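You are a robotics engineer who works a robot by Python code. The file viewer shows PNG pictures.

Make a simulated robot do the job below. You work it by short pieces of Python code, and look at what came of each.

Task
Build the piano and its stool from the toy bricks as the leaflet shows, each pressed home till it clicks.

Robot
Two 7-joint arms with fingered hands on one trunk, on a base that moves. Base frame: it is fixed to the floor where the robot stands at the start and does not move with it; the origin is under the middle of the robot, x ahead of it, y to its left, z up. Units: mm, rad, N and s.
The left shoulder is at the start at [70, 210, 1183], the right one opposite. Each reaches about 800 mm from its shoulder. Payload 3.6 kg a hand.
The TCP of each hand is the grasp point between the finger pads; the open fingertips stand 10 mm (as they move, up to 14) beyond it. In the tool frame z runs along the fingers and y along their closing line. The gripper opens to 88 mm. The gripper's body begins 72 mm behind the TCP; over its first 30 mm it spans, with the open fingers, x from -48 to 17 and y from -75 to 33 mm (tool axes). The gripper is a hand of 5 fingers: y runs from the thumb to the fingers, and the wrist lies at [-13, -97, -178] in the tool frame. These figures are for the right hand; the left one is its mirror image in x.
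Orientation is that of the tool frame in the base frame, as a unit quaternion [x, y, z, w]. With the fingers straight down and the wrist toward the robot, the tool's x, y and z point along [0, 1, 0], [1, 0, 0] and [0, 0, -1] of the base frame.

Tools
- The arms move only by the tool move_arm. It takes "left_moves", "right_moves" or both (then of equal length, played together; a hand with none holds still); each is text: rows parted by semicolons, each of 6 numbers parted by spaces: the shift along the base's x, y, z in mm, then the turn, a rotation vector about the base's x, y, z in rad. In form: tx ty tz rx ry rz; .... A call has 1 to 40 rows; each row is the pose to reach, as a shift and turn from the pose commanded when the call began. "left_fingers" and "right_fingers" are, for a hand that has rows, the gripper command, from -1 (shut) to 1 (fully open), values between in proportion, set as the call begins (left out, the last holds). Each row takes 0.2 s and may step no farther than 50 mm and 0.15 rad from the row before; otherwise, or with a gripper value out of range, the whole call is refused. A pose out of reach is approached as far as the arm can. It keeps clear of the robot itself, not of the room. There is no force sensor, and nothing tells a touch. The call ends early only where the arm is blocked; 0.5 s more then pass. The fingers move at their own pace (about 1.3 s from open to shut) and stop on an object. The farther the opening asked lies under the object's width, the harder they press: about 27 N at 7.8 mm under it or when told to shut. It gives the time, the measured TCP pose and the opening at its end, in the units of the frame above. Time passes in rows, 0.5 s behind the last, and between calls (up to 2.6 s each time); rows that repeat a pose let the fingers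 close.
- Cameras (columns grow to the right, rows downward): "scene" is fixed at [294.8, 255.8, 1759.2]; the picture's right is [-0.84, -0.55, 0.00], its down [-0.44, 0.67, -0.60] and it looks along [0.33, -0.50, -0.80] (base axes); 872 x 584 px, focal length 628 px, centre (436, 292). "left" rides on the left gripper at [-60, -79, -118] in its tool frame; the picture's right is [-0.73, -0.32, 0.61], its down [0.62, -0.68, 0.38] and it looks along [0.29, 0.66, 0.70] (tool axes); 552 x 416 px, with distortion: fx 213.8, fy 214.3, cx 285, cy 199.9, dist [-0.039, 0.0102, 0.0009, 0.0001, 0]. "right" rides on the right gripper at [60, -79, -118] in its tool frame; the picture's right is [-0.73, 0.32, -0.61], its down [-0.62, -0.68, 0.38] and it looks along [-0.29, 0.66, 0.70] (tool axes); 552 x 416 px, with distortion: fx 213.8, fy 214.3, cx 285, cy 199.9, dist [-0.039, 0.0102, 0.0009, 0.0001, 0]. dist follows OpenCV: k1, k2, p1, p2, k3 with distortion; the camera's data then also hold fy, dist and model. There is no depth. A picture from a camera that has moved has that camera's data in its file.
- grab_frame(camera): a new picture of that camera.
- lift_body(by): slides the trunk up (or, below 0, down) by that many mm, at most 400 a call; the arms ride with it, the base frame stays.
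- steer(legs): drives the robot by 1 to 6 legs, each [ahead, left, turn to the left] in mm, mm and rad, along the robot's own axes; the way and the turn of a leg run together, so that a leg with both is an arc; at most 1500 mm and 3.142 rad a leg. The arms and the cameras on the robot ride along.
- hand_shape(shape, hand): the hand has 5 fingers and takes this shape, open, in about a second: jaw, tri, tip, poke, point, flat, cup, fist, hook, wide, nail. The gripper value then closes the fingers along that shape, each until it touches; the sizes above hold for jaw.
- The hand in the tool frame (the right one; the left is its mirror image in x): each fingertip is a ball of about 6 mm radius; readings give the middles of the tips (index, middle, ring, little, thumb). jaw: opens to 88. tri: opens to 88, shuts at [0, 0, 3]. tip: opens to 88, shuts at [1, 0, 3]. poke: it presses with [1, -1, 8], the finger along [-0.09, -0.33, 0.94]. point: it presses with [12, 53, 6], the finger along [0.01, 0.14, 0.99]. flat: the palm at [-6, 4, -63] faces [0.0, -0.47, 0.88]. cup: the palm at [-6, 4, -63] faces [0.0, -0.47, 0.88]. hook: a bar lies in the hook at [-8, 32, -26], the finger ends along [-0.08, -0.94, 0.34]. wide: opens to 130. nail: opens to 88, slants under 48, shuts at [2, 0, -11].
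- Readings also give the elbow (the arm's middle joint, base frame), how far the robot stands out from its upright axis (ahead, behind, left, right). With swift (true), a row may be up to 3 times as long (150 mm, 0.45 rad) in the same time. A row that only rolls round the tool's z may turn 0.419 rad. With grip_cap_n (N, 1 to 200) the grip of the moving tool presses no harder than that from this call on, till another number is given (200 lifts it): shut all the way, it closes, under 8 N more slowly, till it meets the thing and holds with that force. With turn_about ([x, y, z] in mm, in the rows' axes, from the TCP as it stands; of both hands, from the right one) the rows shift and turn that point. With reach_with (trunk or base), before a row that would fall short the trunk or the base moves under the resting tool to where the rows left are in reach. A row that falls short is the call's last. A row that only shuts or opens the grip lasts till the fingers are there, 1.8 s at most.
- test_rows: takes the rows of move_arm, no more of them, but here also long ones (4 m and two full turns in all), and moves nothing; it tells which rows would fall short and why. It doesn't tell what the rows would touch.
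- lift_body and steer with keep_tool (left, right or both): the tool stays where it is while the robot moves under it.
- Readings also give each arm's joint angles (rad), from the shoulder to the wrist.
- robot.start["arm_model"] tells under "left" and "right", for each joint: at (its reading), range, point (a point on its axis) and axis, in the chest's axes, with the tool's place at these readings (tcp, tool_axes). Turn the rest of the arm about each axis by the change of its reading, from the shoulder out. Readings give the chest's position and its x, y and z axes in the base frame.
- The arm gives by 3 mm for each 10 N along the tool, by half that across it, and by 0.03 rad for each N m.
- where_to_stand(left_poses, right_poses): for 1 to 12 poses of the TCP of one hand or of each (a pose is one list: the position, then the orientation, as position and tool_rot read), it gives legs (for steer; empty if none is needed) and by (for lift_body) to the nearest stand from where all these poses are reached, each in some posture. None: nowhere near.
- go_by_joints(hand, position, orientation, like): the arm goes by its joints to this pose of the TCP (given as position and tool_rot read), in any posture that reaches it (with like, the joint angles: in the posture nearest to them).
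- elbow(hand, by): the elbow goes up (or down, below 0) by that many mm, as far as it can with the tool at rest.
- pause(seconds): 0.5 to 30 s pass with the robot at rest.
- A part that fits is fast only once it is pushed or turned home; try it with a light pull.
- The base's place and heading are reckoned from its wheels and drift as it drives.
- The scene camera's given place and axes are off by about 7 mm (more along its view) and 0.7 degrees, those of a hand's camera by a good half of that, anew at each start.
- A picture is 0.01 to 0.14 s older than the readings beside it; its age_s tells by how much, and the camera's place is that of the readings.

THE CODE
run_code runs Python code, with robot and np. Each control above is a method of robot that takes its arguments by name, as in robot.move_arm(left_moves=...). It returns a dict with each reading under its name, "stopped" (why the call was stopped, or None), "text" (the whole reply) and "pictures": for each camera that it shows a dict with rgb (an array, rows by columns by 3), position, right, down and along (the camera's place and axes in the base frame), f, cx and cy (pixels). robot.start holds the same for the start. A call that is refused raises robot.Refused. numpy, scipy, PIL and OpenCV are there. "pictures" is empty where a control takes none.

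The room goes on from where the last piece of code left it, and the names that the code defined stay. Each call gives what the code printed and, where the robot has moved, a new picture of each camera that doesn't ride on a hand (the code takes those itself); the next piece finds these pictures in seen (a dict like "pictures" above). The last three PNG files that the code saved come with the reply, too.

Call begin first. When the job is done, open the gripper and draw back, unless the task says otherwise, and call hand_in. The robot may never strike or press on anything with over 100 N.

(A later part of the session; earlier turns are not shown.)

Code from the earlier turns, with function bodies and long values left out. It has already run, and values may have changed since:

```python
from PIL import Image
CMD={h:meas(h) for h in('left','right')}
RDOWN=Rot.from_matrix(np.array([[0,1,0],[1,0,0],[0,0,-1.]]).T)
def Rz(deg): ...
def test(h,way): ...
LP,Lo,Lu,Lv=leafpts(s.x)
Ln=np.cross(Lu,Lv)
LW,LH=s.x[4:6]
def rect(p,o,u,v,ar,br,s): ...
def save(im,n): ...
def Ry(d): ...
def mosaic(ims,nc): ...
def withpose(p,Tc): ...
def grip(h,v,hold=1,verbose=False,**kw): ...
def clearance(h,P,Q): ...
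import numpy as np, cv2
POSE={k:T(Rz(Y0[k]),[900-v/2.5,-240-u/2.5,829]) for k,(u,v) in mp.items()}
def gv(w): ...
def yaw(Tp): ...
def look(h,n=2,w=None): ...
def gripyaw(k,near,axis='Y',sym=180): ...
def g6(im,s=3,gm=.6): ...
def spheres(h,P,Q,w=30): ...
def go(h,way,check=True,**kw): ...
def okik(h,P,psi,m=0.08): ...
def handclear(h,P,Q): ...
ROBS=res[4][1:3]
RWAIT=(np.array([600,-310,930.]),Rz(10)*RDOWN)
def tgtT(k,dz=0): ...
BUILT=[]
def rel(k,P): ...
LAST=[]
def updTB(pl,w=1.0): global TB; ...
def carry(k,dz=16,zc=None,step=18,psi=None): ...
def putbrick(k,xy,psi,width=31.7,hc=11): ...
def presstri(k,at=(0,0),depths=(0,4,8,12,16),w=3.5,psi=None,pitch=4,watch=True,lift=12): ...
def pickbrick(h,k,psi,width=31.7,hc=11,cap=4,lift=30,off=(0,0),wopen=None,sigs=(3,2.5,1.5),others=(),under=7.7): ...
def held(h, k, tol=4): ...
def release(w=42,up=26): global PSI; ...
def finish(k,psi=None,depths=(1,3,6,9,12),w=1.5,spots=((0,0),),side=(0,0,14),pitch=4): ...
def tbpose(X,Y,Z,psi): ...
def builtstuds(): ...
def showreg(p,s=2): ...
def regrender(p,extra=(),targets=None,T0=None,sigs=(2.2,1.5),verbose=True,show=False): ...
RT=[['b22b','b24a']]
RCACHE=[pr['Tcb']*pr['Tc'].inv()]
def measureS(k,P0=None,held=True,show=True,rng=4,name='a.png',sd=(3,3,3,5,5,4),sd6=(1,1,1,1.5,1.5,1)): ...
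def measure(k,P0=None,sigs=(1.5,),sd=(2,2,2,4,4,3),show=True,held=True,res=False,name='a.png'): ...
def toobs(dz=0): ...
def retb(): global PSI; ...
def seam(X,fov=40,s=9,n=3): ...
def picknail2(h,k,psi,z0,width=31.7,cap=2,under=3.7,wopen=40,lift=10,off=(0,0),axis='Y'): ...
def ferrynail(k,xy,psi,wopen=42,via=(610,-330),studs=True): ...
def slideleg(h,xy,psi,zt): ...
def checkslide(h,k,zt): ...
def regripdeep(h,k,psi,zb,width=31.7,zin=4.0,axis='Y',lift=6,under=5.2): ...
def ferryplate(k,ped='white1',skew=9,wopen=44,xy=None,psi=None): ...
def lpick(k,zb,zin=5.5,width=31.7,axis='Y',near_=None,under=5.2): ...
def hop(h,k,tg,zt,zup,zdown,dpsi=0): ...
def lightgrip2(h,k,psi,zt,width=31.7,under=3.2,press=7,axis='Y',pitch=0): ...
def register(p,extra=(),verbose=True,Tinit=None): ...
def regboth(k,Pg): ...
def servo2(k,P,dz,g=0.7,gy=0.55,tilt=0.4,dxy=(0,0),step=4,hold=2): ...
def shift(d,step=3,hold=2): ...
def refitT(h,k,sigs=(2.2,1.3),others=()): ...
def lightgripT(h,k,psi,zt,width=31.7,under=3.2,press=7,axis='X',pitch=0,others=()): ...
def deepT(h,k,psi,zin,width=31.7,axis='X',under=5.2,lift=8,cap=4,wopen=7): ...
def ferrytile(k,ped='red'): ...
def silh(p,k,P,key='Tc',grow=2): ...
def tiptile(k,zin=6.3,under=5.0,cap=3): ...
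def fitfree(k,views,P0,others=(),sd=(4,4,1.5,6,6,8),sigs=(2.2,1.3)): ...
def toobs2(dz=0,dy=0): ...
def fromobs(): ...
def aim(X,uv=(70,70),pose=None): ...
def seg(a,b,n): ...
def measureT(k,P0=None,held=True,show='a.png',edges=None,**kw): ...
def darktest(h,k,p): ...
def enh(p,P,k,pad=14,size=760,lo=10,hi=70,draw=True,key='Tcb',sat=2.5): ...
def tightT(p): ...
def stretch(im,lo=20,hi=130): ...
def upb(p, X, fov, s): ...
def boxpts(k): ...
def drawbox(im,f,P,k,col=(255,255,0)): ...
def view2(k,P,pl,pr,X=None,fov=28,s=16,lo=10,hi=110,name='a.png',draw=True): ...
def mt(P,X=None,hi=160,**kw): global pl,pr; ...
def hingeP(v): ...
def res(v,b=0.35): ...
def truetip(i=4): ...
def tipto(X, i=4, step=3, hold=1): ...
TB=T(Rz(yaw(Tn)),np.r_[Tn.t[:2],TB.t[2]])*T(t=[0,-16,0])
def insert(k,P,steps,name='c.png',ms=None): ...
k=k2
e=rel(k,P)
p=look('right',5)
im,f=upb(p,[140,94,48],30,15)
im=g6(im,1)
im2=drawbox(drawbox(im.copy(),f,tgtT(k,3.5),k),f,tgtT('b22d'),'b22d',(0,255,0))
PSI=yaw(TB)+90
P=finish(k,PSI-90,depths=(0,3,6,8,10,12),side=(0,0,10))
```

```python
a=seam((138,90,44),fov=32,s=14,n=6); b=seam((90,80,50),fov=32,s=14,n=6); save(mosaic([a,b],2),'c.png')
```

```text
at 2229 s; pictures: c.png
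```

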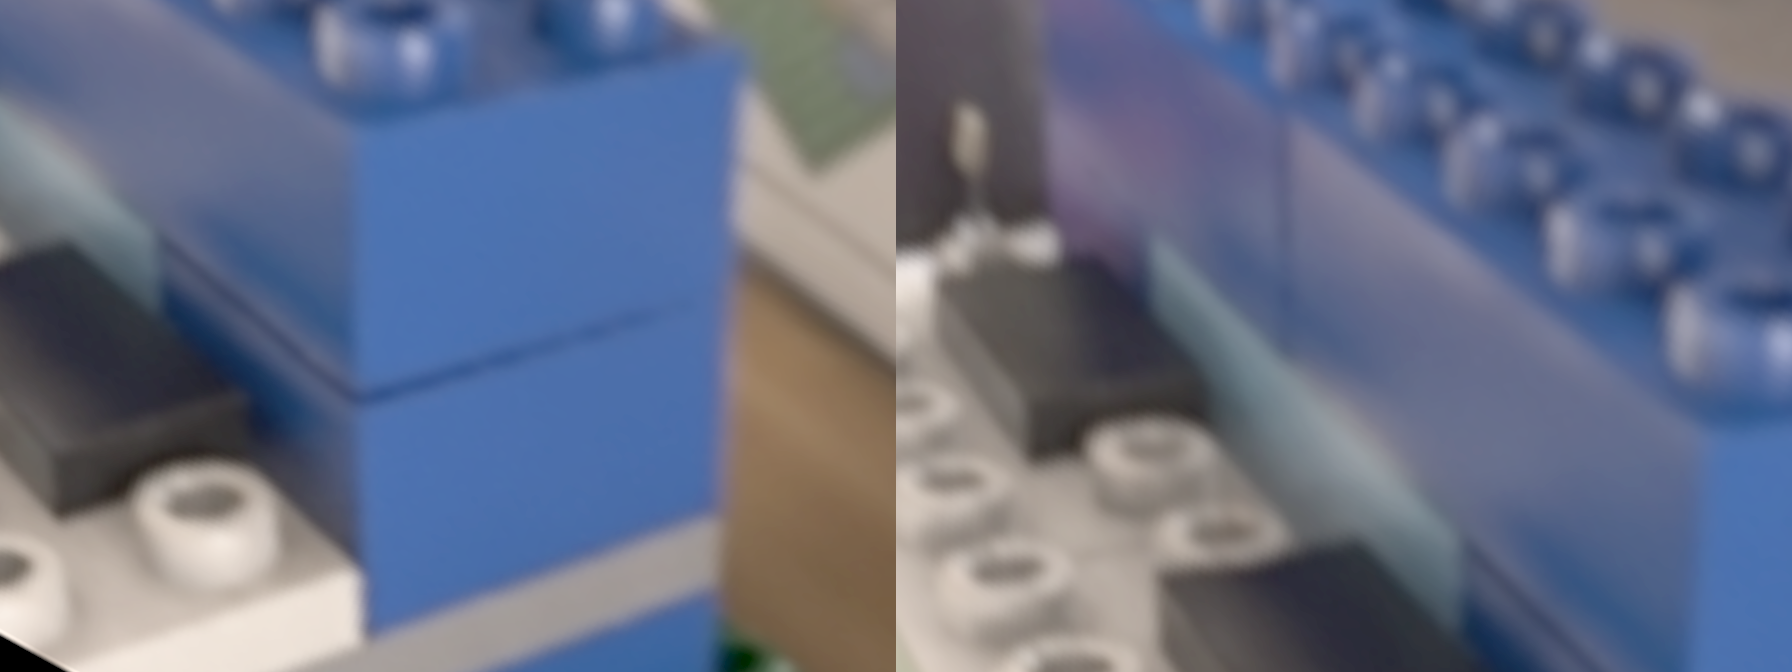

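```python
updTB(LAST[0]); PSI=yaw(TB)+90
ims=presstri(k,at=(8,-3),depths=(1,4,7,10,12),w=1.5,psi=PSI-90); save(mosaic(ims,3),'e.png')
a=seam((138,90,44),fov=32,s=14,n=6); b=seam((90,80,50),fov=32,s=14,n=6); save(mosaic([a,b],2),'d.png')
p=retb(); print(TB.t,yaw(TB),len(p['obs']))
```

```text
b24d (8, -3) d1: z-1.3 F-1 | d4: z-4.0 F-0 | d7: z-4.7 F8 | d10: z-4.2 F19 | d12: z-5.0 F23 | w 4.6 idx [-7.2  6.   2.4] mid [7.9 6.2 2.7] th [ 0.4 -4.9  1.7]
[587.9  196.93 828.2 ] -93.27327079606047 34
at 2240 s; pictures: scene, e.png, d.png
```

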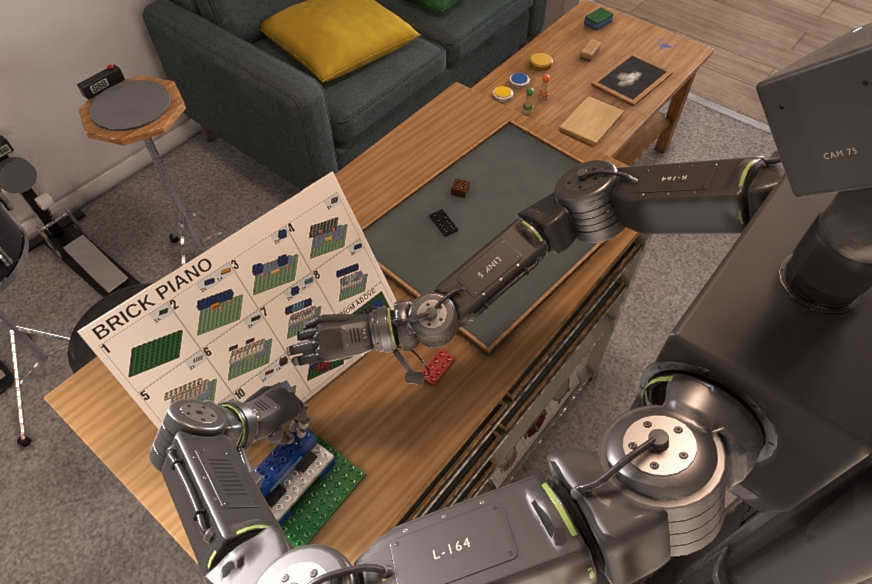

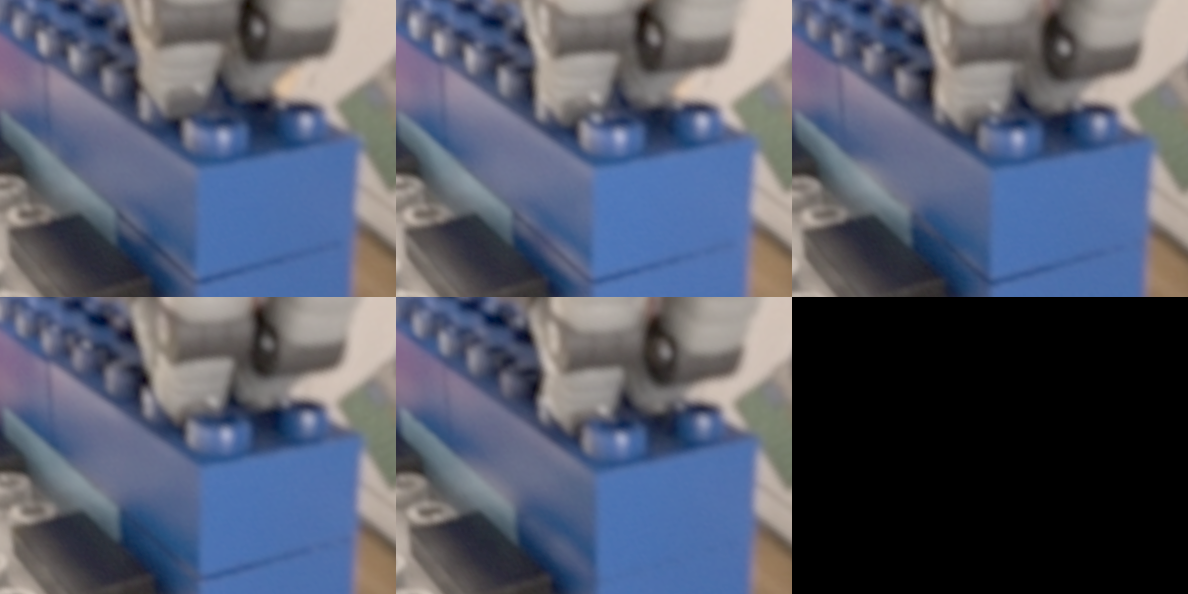

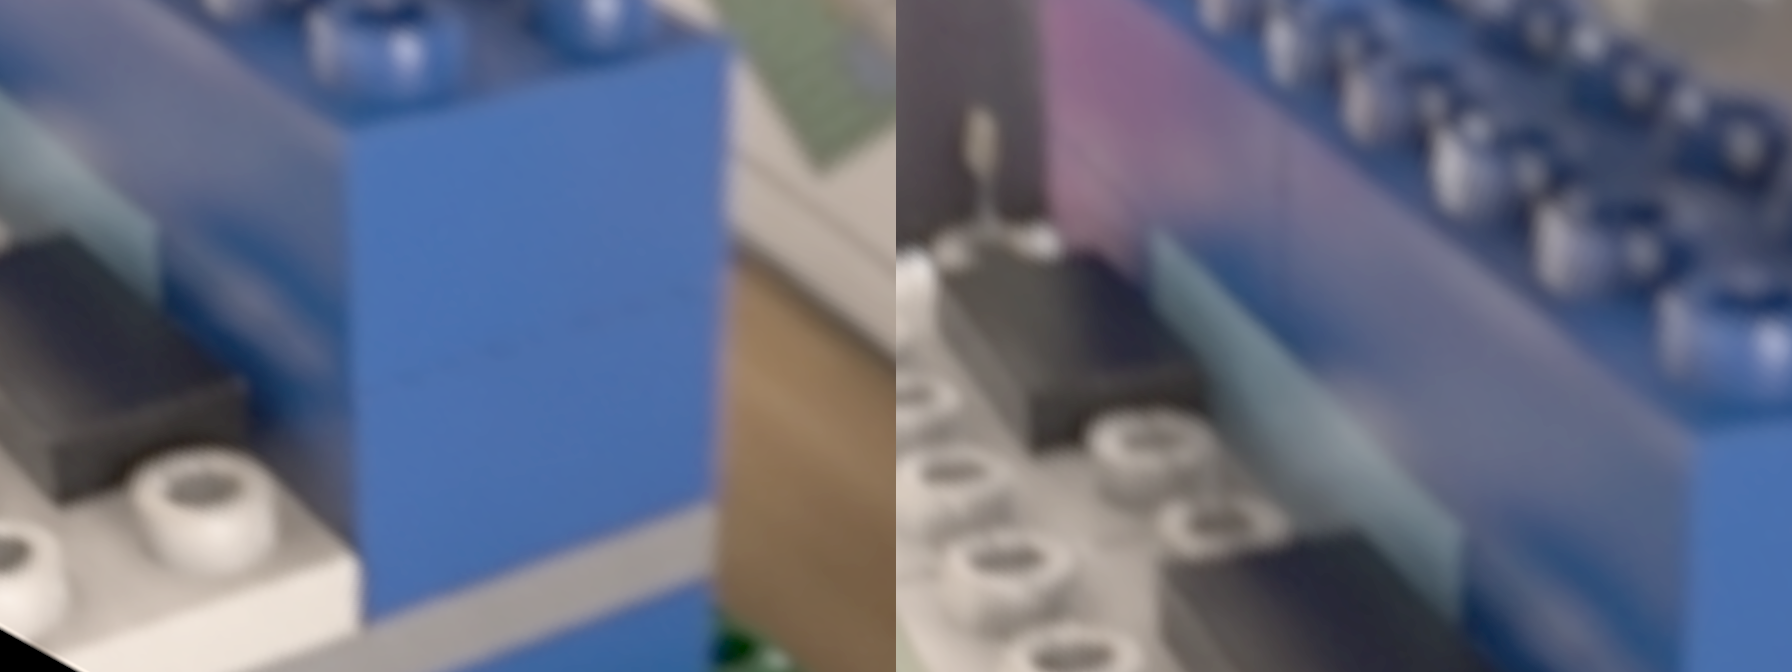

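```python
ims=presstri(k,at=(8,-2),depths=(5,10,14,17),w=1.5,psi=PSI-90)
a=seam((138,90,44),fov=32,s=14,n=6); p=retb(); print(TB.t,yaw(TB),len(p['obs']))
ims+=presstri(k,at=(-8,-2),depths=(5,10,14,17),w=1.5,psi=PSI-90); save(mosaic(ims,4),'e.png')
b=seam((138,90,44),fov=32,s=14,n=6); save(mosaic([a,b],2),'c.png')
p=retb(); print(TB.t,yaw(TB),len(p['obs']))
```

```text
b24d (8, -2) d5: z-3.8 F4 | d10: z-4.2 F19 | d14: z-3.7 F34 | d17: z-3.9 F44 | w 3.0 idx [-7.5  6.5  3.1] mid [6.7 7.1 3.6] th [-0.1 -6.5  2. ]
[587.38 198.92 828.2 ] -93.58826433359401 33
b24d (-8, -2) d5: z-3.2 F6 | d10: z-3.6 F21 | d14: z-3.3 F36 | d17: z-5.6 F38 | w 3.4 idx [-7.5  6.5  3.1] mid [6.8 7.  2.9] th [ 0.2 -7.9  2.7]
[588.18 199.38 828.2 ] -93.91953092942605 42
at 2261 s; pictures: scene, e.png, c.png
```

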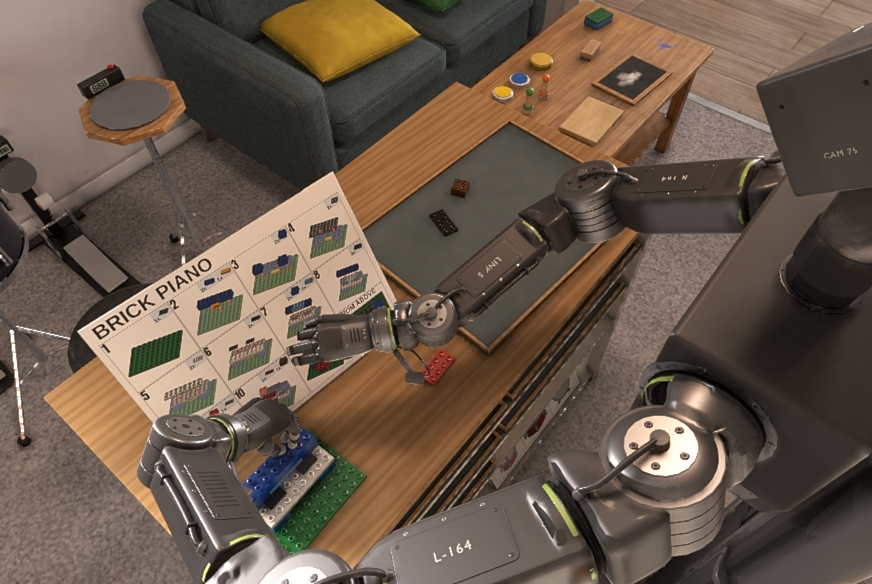

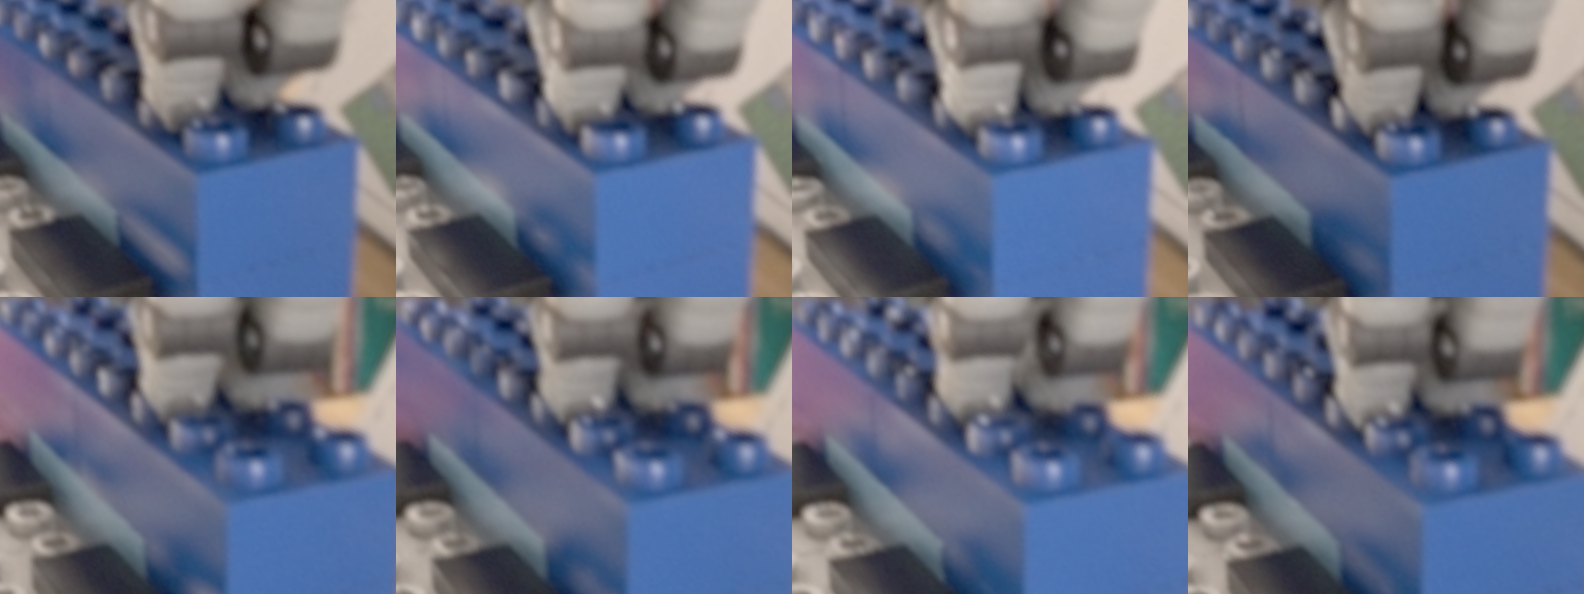

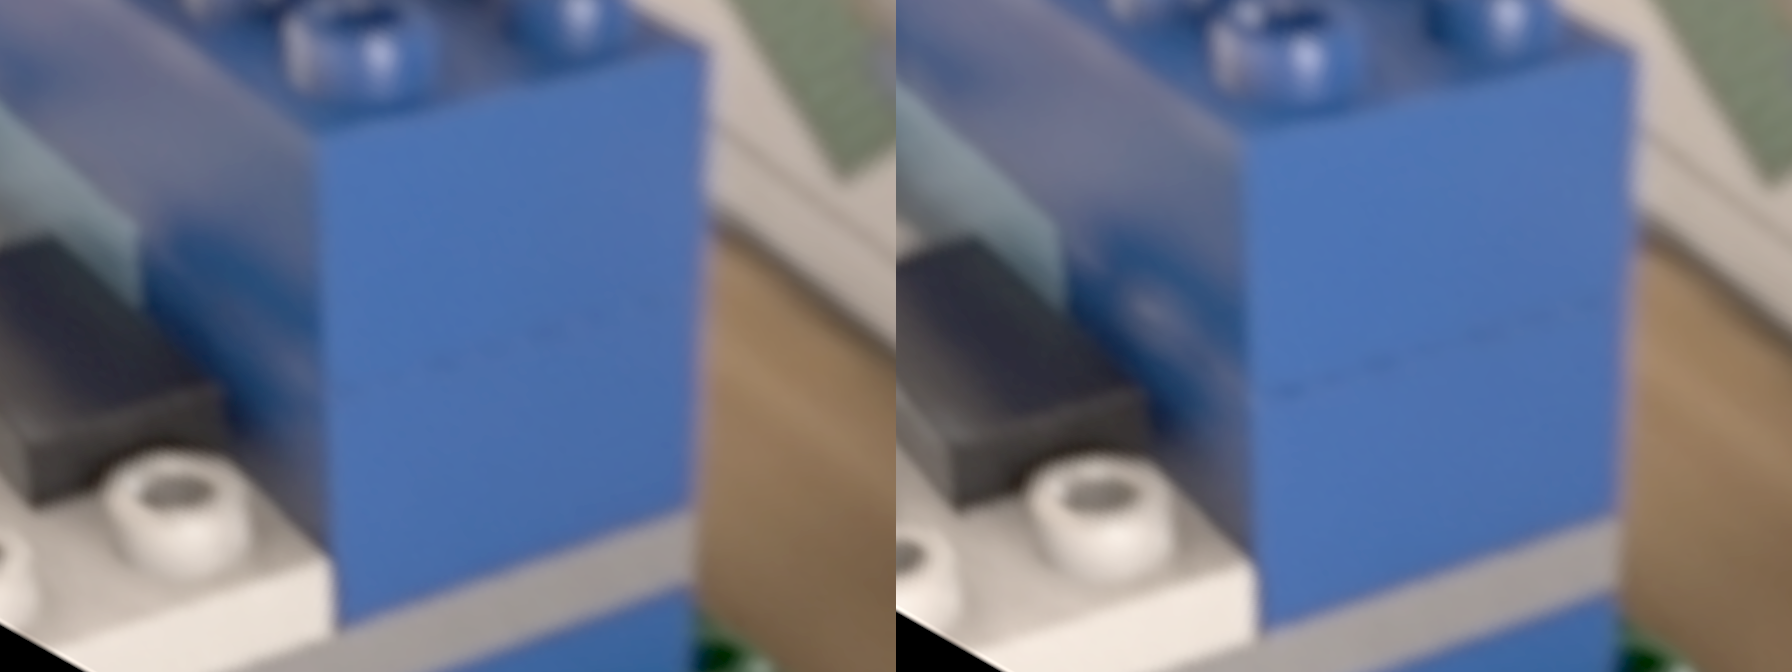

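```python
BUILT.append(k)
ims=presstri('b24c',at=(8,-2),depths=(5,10,14),w=1.5,psi=PSI-90); p=retb(); print(TB.t,yaw(TB),len(p['obs']))
ims+=presstri('b24c',at=(-8,-2),depths=(5,10,14),w=1.5,psi=PSI-90,lift=25); p=retb(); print(TB.t,yaw(TB),len(p['obs']))
save(mosaic(ims,3),'e.png')
p=look('left',5); register(p); a=g6(upb(p,[16,85,30],50,9)[0],1); b=seam((50,80,50),fov=50,s=9,n=5); save(mosaic([a,b],2),'d.png')
```

```text
b24c (8, -2) d5: z-3.4 F5 | d10: z-4.4 F19 | d14: z-4.9 F30 | w 4.0 idx [-5.   4.7  3.2] mid [7.  5.  1.8] th [ 0.3 -3.9  1.4]
[587.72 199.44 828.2 ] -93.70367613772454 36
b24c (-8, -2) d5: z-2.1 F10 | d10: z-2.6 F25 | d14: z-4.2 F33 | w 3.1 idx [-7.3  7.5  2.7] mid [7.2 6.7 2.9] th [ 0.1 -6.4  1.8]
[587.45 198.48 828.2 ] -93.55705134444023 34
 reg left 34 studs 0.21 px; plate centre seen off by [-0.01  0.02 -0.08] rot [ 0.05 -0.2   0.02]
at 2281 s; pictures: scene, e.png, d.png
```

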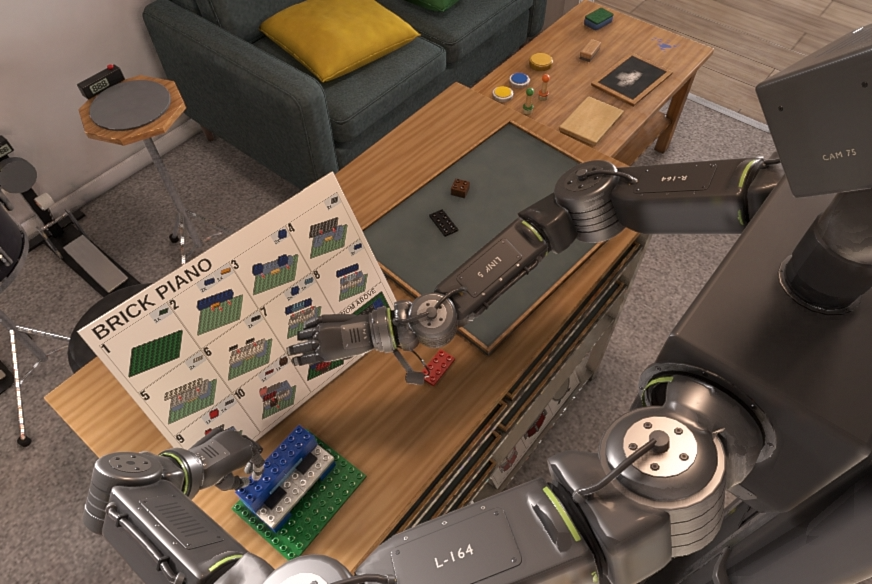

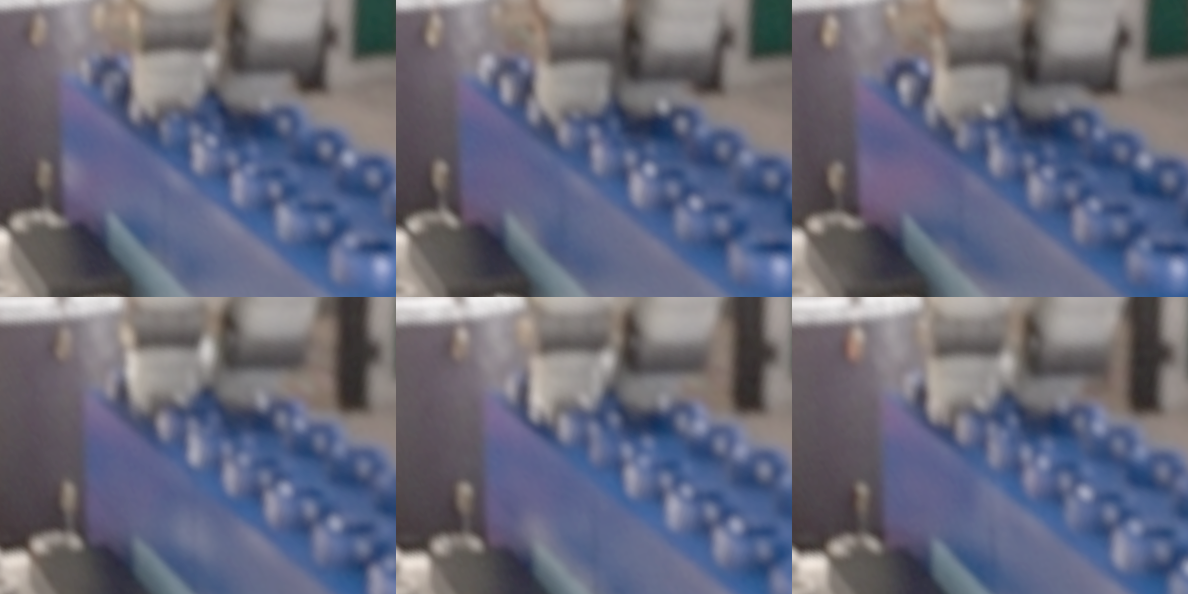

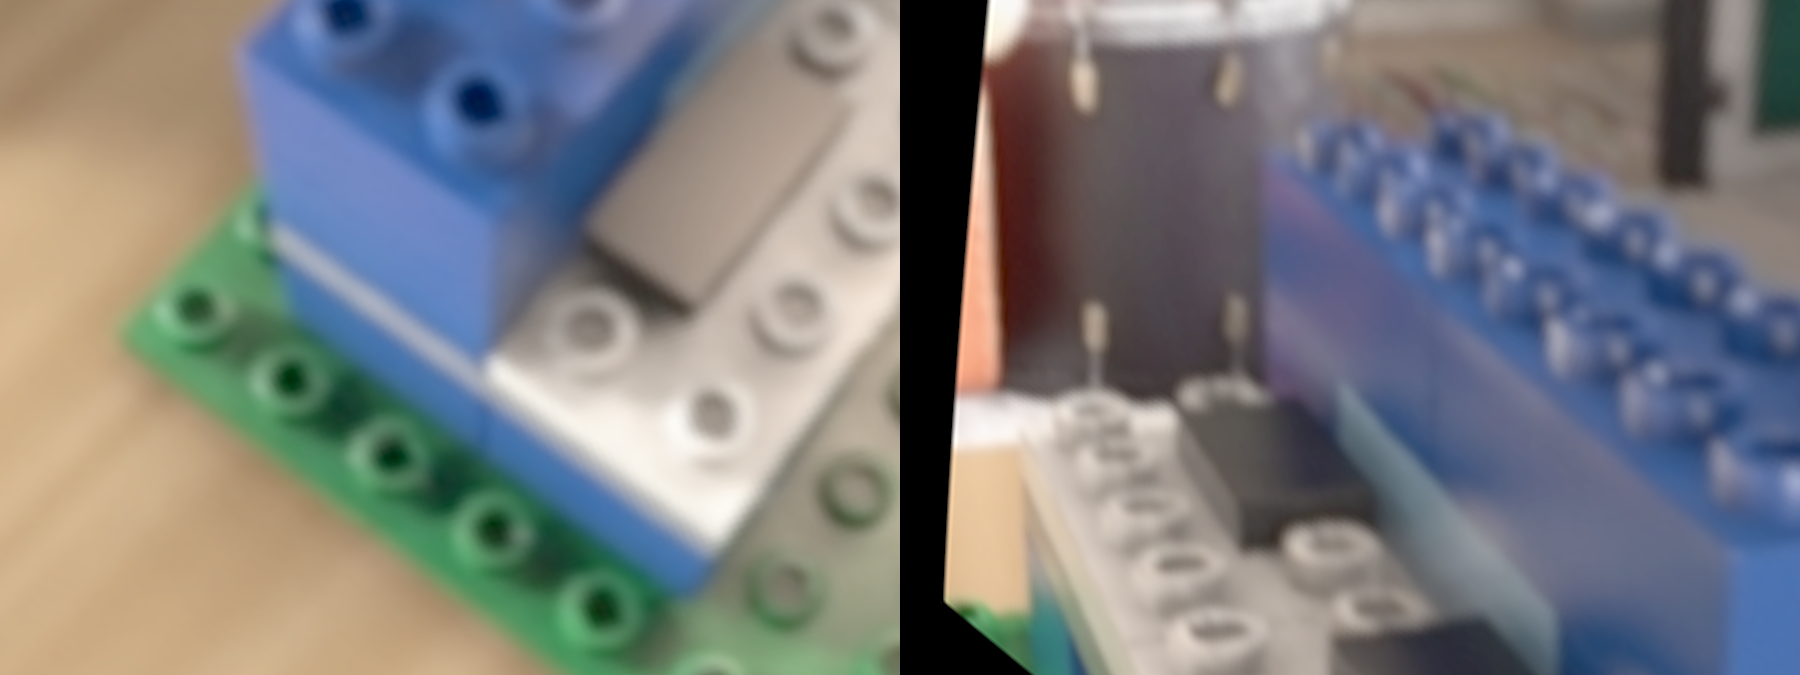

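```python
go('left',[(np.r_[CMD['left'][0][:2],945],None),((630,175,945),Rz(PSI)*RDOWN)],step=20,astep=0.12,verbose=False)
fromobs()
import os,glob
print(os.getcwd(),[(f,Image.open(f).size) for f in sorted(glob.glob('*.png'))])
print(Lo,Lu,Lv,Ln,LW,LH)
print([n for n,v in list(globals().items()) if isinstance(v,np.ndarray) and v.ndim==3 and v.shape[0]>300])
```

```text
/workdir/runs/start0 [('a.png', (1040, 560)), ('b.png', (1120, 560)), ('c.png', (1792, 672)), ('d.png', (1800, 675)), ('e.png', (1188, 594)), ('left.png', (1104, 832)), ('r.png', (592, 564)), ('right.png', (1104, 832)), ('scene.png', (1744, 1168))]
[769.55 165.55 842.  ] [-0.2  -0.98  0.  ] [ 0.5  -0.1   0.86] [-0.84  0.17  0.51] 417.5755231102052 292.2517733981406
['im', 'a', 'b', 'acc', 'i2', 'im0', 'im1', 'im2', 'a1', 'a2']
at 2289 s; pictures: scene
```

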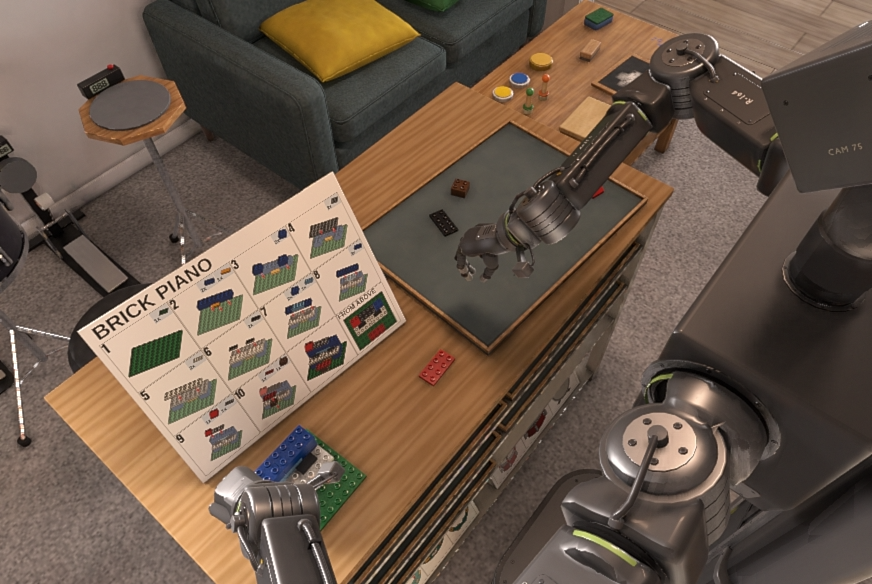

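```python
outs=[]
for u in (60,165,265,365):
    c=Lo+Lu*(u-55)+Lv*20+Ln*62; Q=Rz(-11.5)*Ry(-22)*RDOWN
    c[2]=max(c[2],915 if u>200 else 930)
    cl=clearance('left',c,Q); print(u,c,cl,handclear('left',c,Q))
    if cl[0]<25: continue
    go('left',[(np.r_[c[:2],max(c[2],CMD['left'][0][2])],Q),(c,None)],step=25,astep=0.1,hold=2,verbose=False)
    p=look('left',6); outs.append(g6(rect(withpose(p,p['Tc']),Lo,Lu,Lv,(u-62,u+58),(-8,97),6),1,.8))
save(mosaic(outs,2),'a.png')
```

```text
60 [726.41 169.34 930.  ] (48, 84) 362
165 [705.19  66.5  930.  ] (48, 84) 258
265 [684.99 -31.43 915.  ] (40, 69) 162
365 [ 664.79 -129.37  915.  ] (40, 69) 68
at 2296 s; pictures: scene, a.png
```

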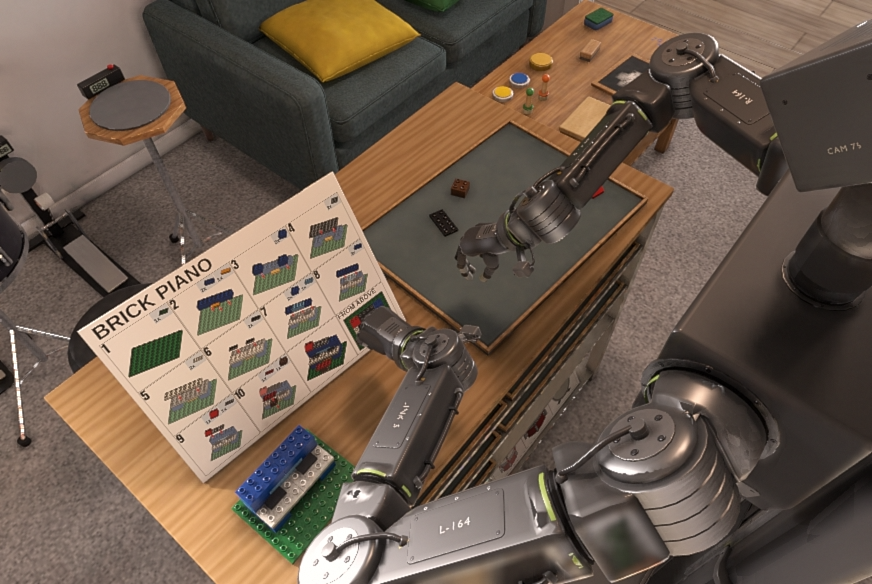

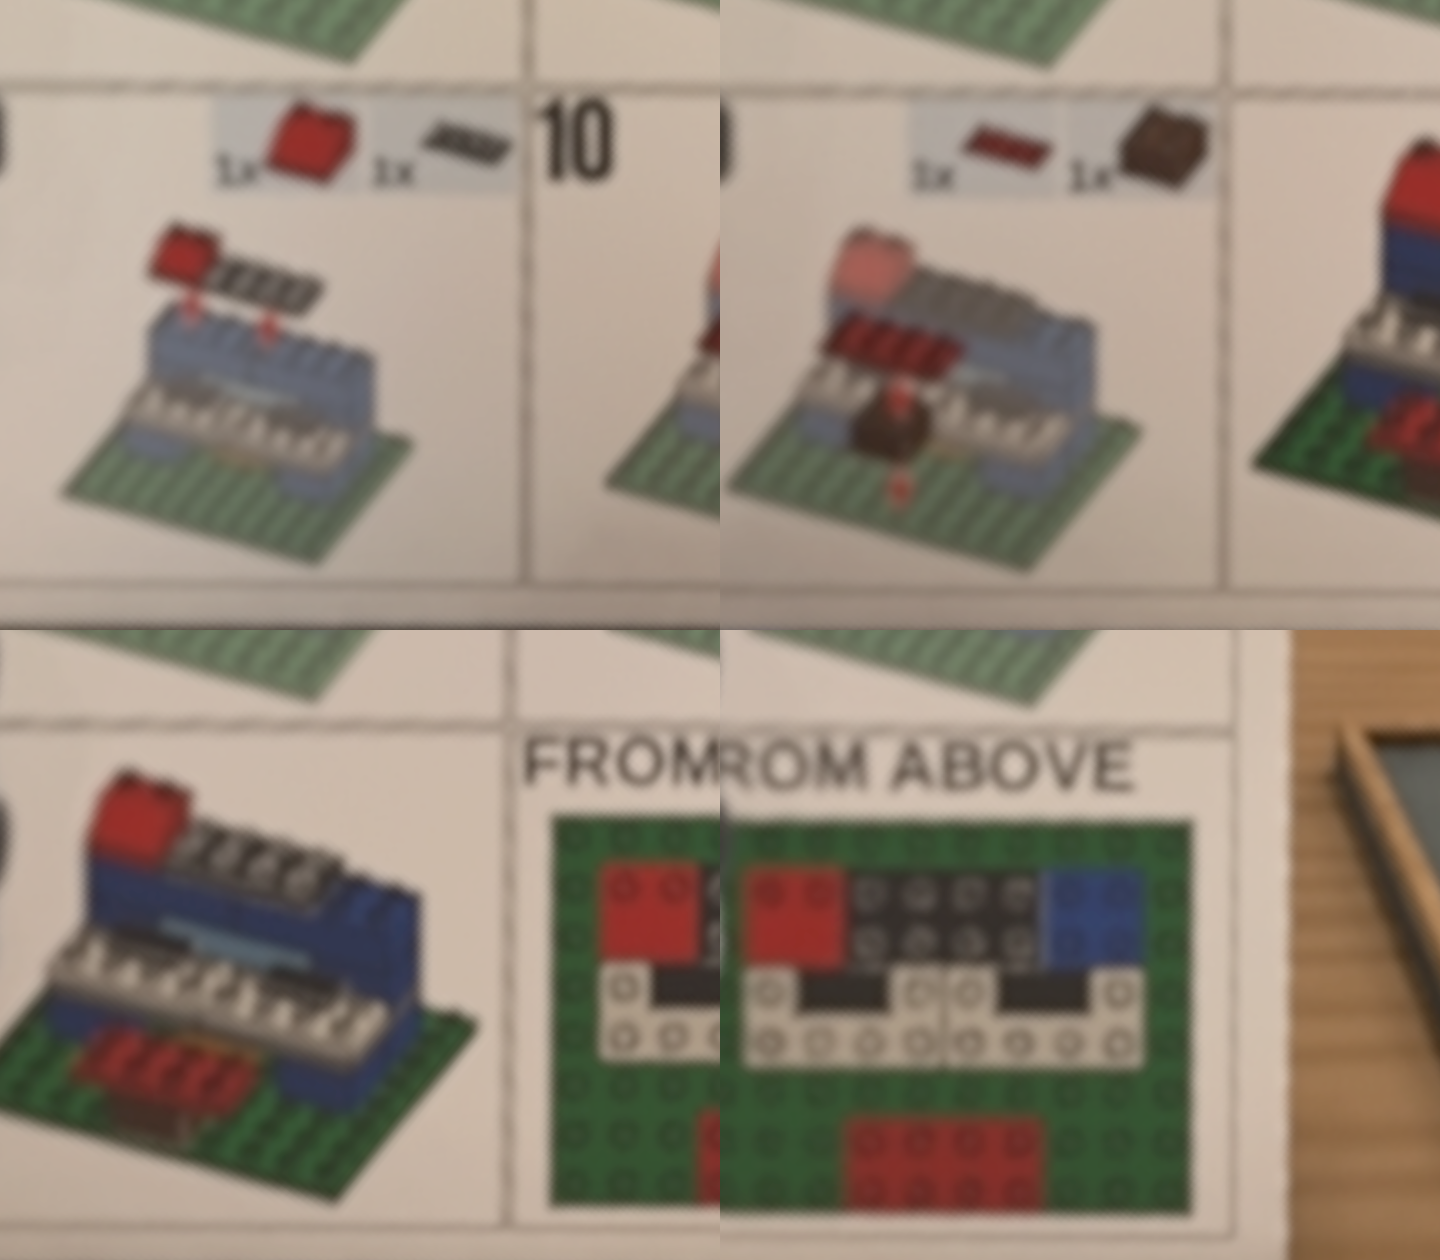

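```python
go('left',[((625,-100,945),None),((630,175,945),Rz(PSI)*RDOWN)],step=30,astep=0.12,verbose=False)
k2='slope'
way=[((580,-520,910),Rz(35)*RDOWN),(np.r_[POSE[k2].t[:2],890],Rz(70.6)*RDOWN),(np.r_[POSE[k2].t[:2],842],None),(np.r_[POSE[k2].t[:2],895],None),((600,-300,895),Rz(78)*RDOWN),((600,-72,890),Rz(PSI+90)*RDOWN),((600,-72,835),None)]
t=test('right',way); print(t[:200]); print(okik('left',np.array([600,-72,835.]),PSI-90))
if t.startswith('every'):
    go('right',way[:1],step=30,astep=0.12,verbose=False)
    ims=pickbrick('right',k2,gripyaw(k2,70,axis='X'),wopen=46,hc=10,off=(-3,0))
    ok=held('right',k2); save(mosaic(ims,2),'c.png')
```

```text
every row is in reach
right fingertips at the last pose, as now bent (base frame): [[593.0, -62.0, 832.0], [607.0, -62.0, 832.0], [620.0, -79.0, 881.0], [630.0, -81.0, 887.0], [599.0, -84.0, 832.0]]
True
slope T(t=[ 549.89 -697.25  830.3 ], ypr=[-110.66    0.      0.  ]) d [ 1.33  2.85 -1.29] sd [0.14 0.09 0.45] rms [4.8]
slope gap 27.5 w 28.1
 in hand: dz [-1.26] rms [7.5]
at 2312 s; pictures: scene, c.png
```

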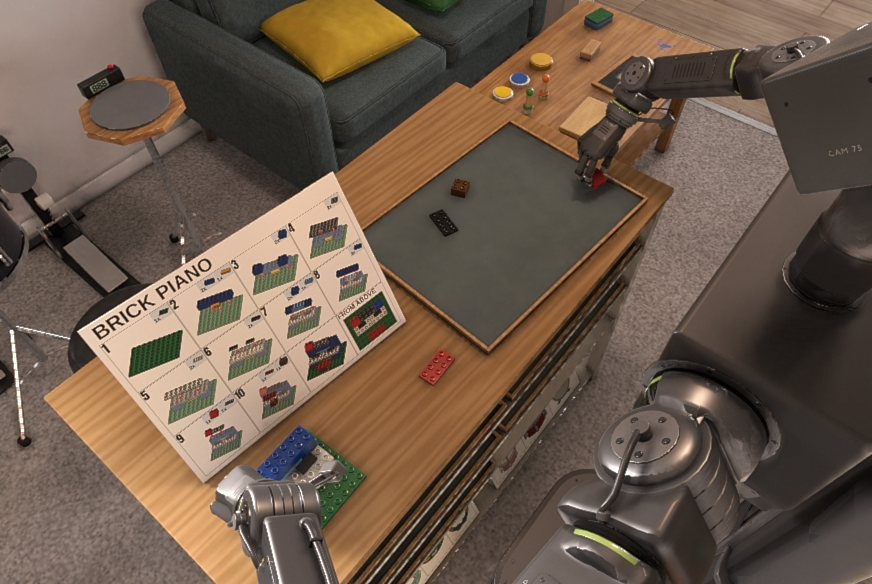

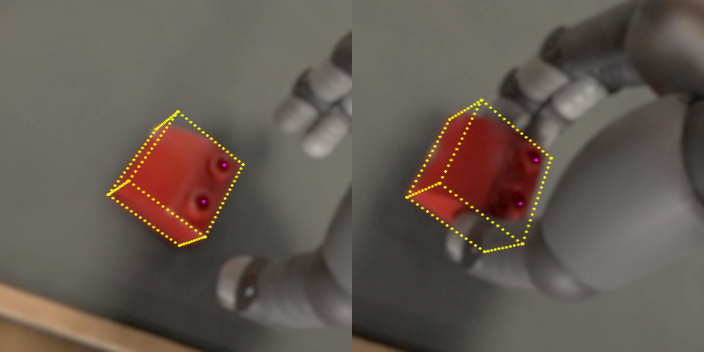

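```python
putbrick(k2,np.array([600,-72.]),PSI+90,hc=10); print(POSE[k2])
go('right',[(np.r_[CMD['right'][0][:2],900],None),RWAIT],step=35,verbose=False)
k=k2
ims=pickbrick('left',k,gripyaw(k,PSI-90,axis='X'),hc=10,off=(3,0))
ok=held('left',k); save(mosaic(ims,2),'e.png')
print([ (dz,handclear('left',*tbpose(32,99,95,PSI-90))) for dz in(66,)])
B,s=spheres('right',ROBS[0]+[0,0,66],ROBS[1],w=8); A,r=spheres('left',*tbpose(32,99,100,PSI-90),w=44); print((np.linalg.norm(A[:,None]-B[None],axis=2)-r[:,None]-s[None]).min())
```

```text
carried: gap 27.8
T(t=[597.01 -71.81 821.8 ], ypr=[-93.56   0.     0.  ])
slope T(t=[594.52 -72.26 821.8 ], ypr=[-91.38   0.     0.  ]) d [-2.48 -0.45  2.18] sd [0.1  0.1  0.35] rms [5.9]
slope gap 27.2 w 27.4
 in hand: dz [-0.54] rms [4.1]
[(66, 381)]
66.74332872770404
at 2340 s; pictures: scene, e.png
```

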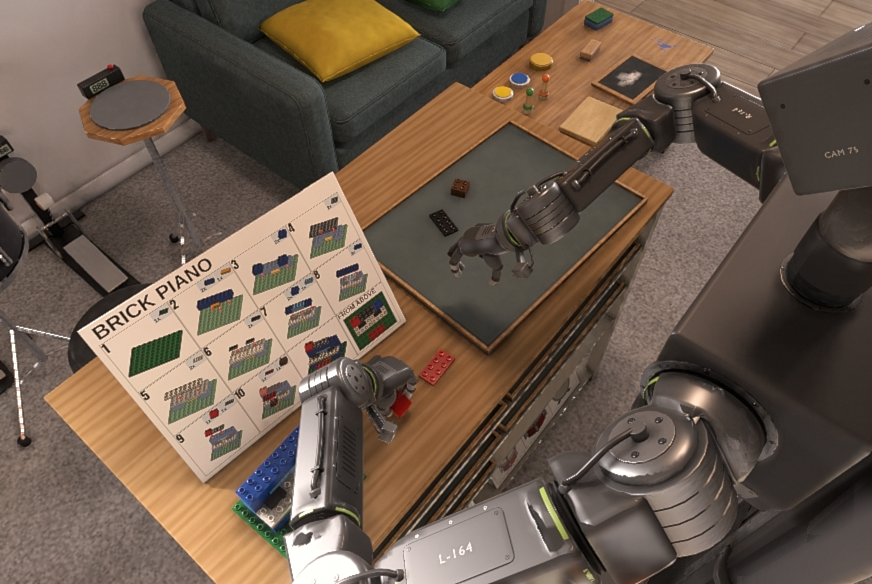

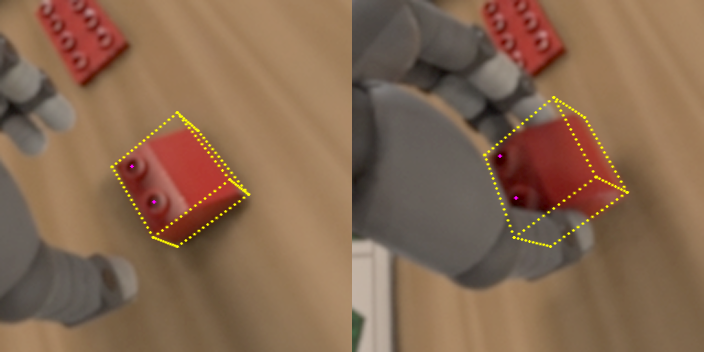

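```python
RT[0]=['b22d','white2','b24d']
carry(k,16,psi=PSI-90); toobs(62)
P=measure(k,name='b.png',sigs=(2.5,1.5))
P2=measureS(k,show=False,held=False)
```

```text
slope off [-0.04 -0.54 16.2  -1.51  0.13  1.41] sd [0.13 0.12 0.13 0.55 0.49 0.47] rms [7.7, 6.7] studs 32 16 cmd-true [-0.67  0.5  -0.11]
Traceback (most recent call last):
  File "code162", line 14, in measureS
    P1=studfit(k,[pl],P0,key='Tcb',sd=sd,rng=rng,arng=4,verbose=False)
  File "code135", line 38, in studfit
    s=least_squares(f,(P0.inv()*P).vec(),x_scale=np.minimum(sd,1)); s=least_squares(f,s.x,x_scale=np.minimum(sd,1)); P=P0*TV(s.x)
  File "code135", line 37, in f
    r=res(P0*TV(v))/0.3; return np.r_[np.sign(r)*np.sqrt(2*np.log1p(r*r/2)),v/sd]
      ~~~^^^^^^^^^^
  File "code135", line 35, in res
    def res(Pn): return np.concatenate([(pj(p,(p[key].inv()*Pn)(np.array([o[0] for o in ob])))-np.array([o[1] for o in ob])).ravel() for p,ob in zip(views,obs) if ob])
                        ~~~~~~~~~~~~~~^^^^^^^^^^^^^^^^^^^^^^^^^^^^^^^^^^^^^^^^^^^^^^^^^^^^^^^^^^^^^^^^^^^^^^^^^^^^^^^^^^^^^^^^^^^^^^^^^^^^^^^^^^^^^^^^^^^^^^^^^^^^^^^^^
ValueError: need at least one array to concatenate
at 2350 s; pictures: scene, b.png
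```

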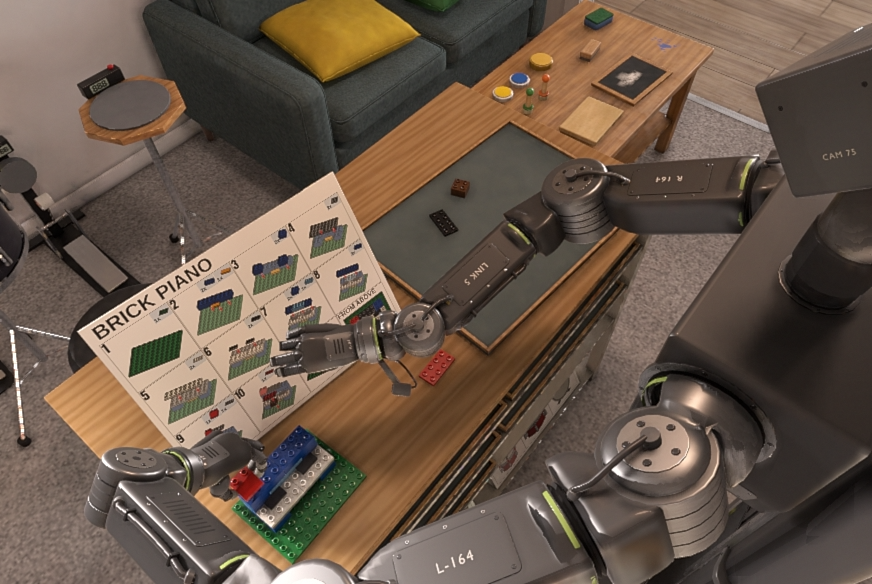

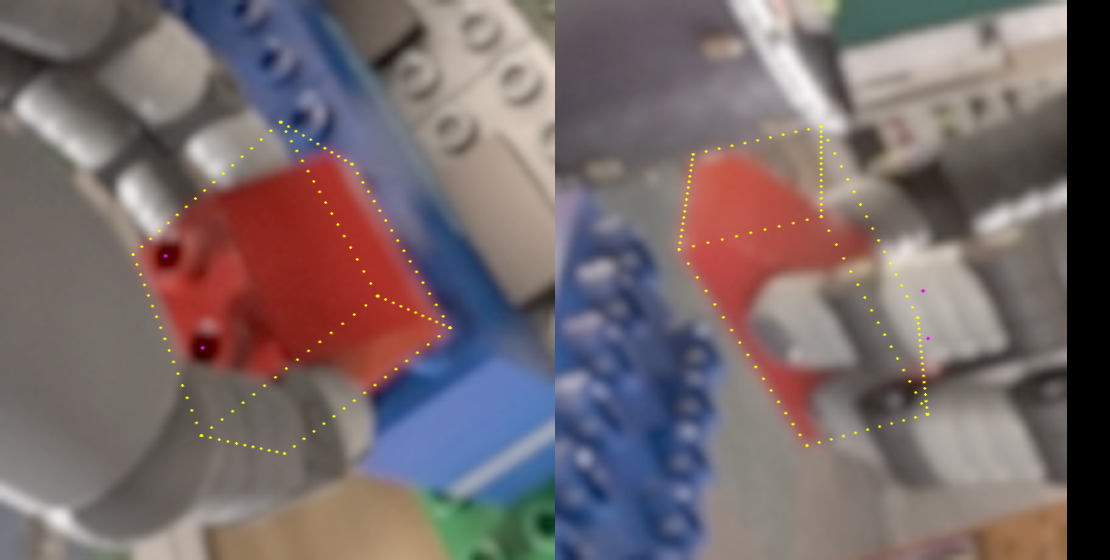

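```python
P,ok=insert(k,P,[(10.5,(0,0)),(6.0,(0,0))],ms=measure); print(ok)
```

```text
slope off [-0.55  0.01 11.22  0.6   0.55  0.3 ] sd [0.14 0.15 0.14 0.68 0.54 0.55] rms [7.5, 6.9] studs 32 16 cmd-true [-0.17  0.47 -0.99]
slope off [ 0.43 -0.4   5.16  0.87  0.14  0.3 ] sd [0.14 0.15 0.15 0.64 0.58 0.52] rms [6.9, 9.1] studs 33 16 cmd-true [-0.59  0.71 -0.16]
slope off [-0.22 -0.96  4.02 -1.57  0.2   0.84] sd [0.17 0.15 0.17 0.73 0.61 0.57] rms [6.9, 8.6] studs 34 15 cmd-true [-0.01  0.7  -0.87]
True
at 2354 s; pictures: scene, c.png
```

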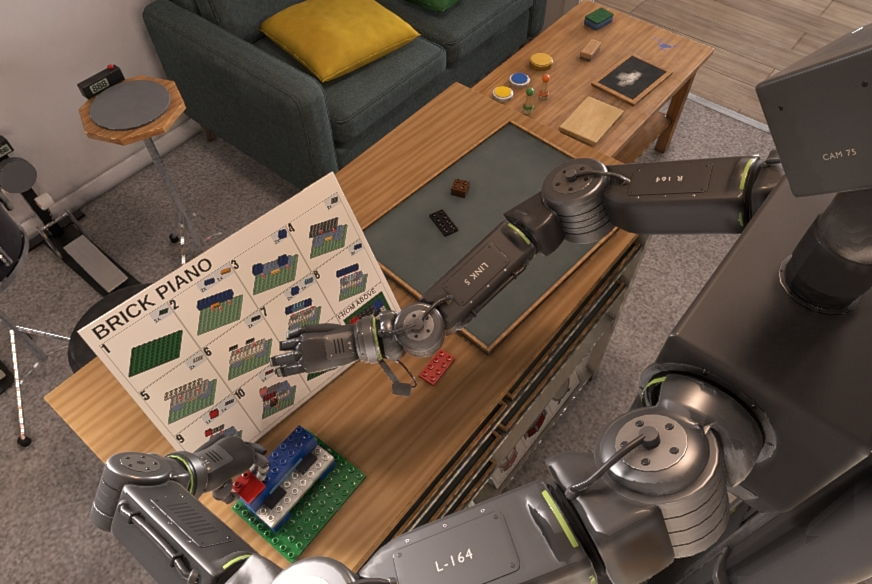

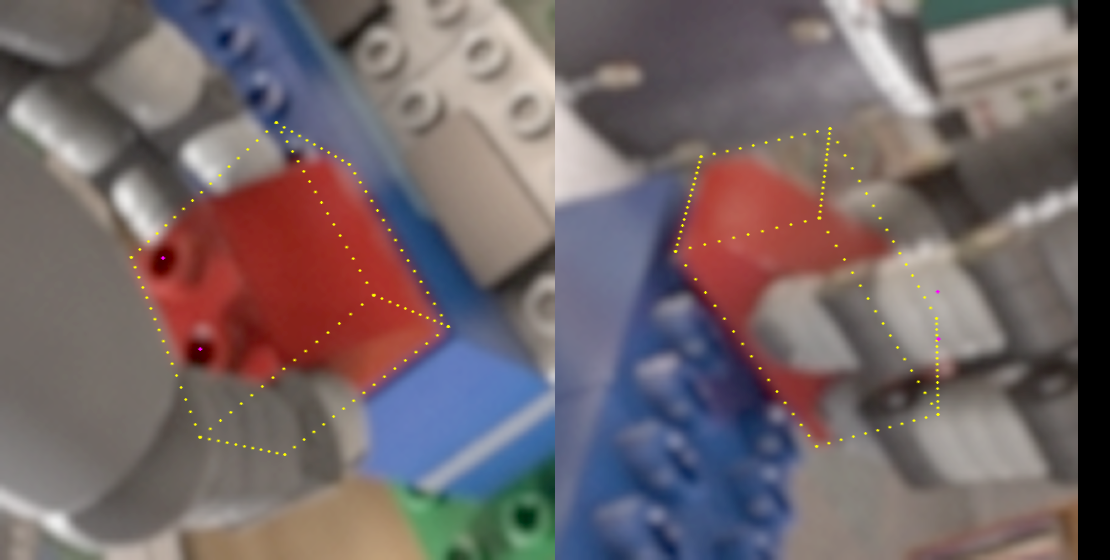

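```python
shift([0.1,0.5,-0.2],step=1,hold=2)
release(42,30)
P=measure(k,P0=tgtT(k,3.5),held=False,name='a.png',sigs=(2.5,1.5),sd=(1.5,1.5,1,2,2,3))
a=seam((32,90,66),fov=32,s=14,n=5); p=look('left',5); p['Tcb']=LAST[0]['Tcb']; b=g6(upb(p,[24,92,66],32,14)[0],1); save(mosaic([b,a],2),'d.png')
```

```text
slope off [-0.39 -0.81  3.94 -1.07  0.86  1.32] sd [0.08 0.09 0.1  0.41 0.34 0.26] rms [6.7, 9.3] studs 29 15 cmd-true [-0.37  0.43 -0.01]
at 2358 s; pictures: scene, a.png, d.png
```

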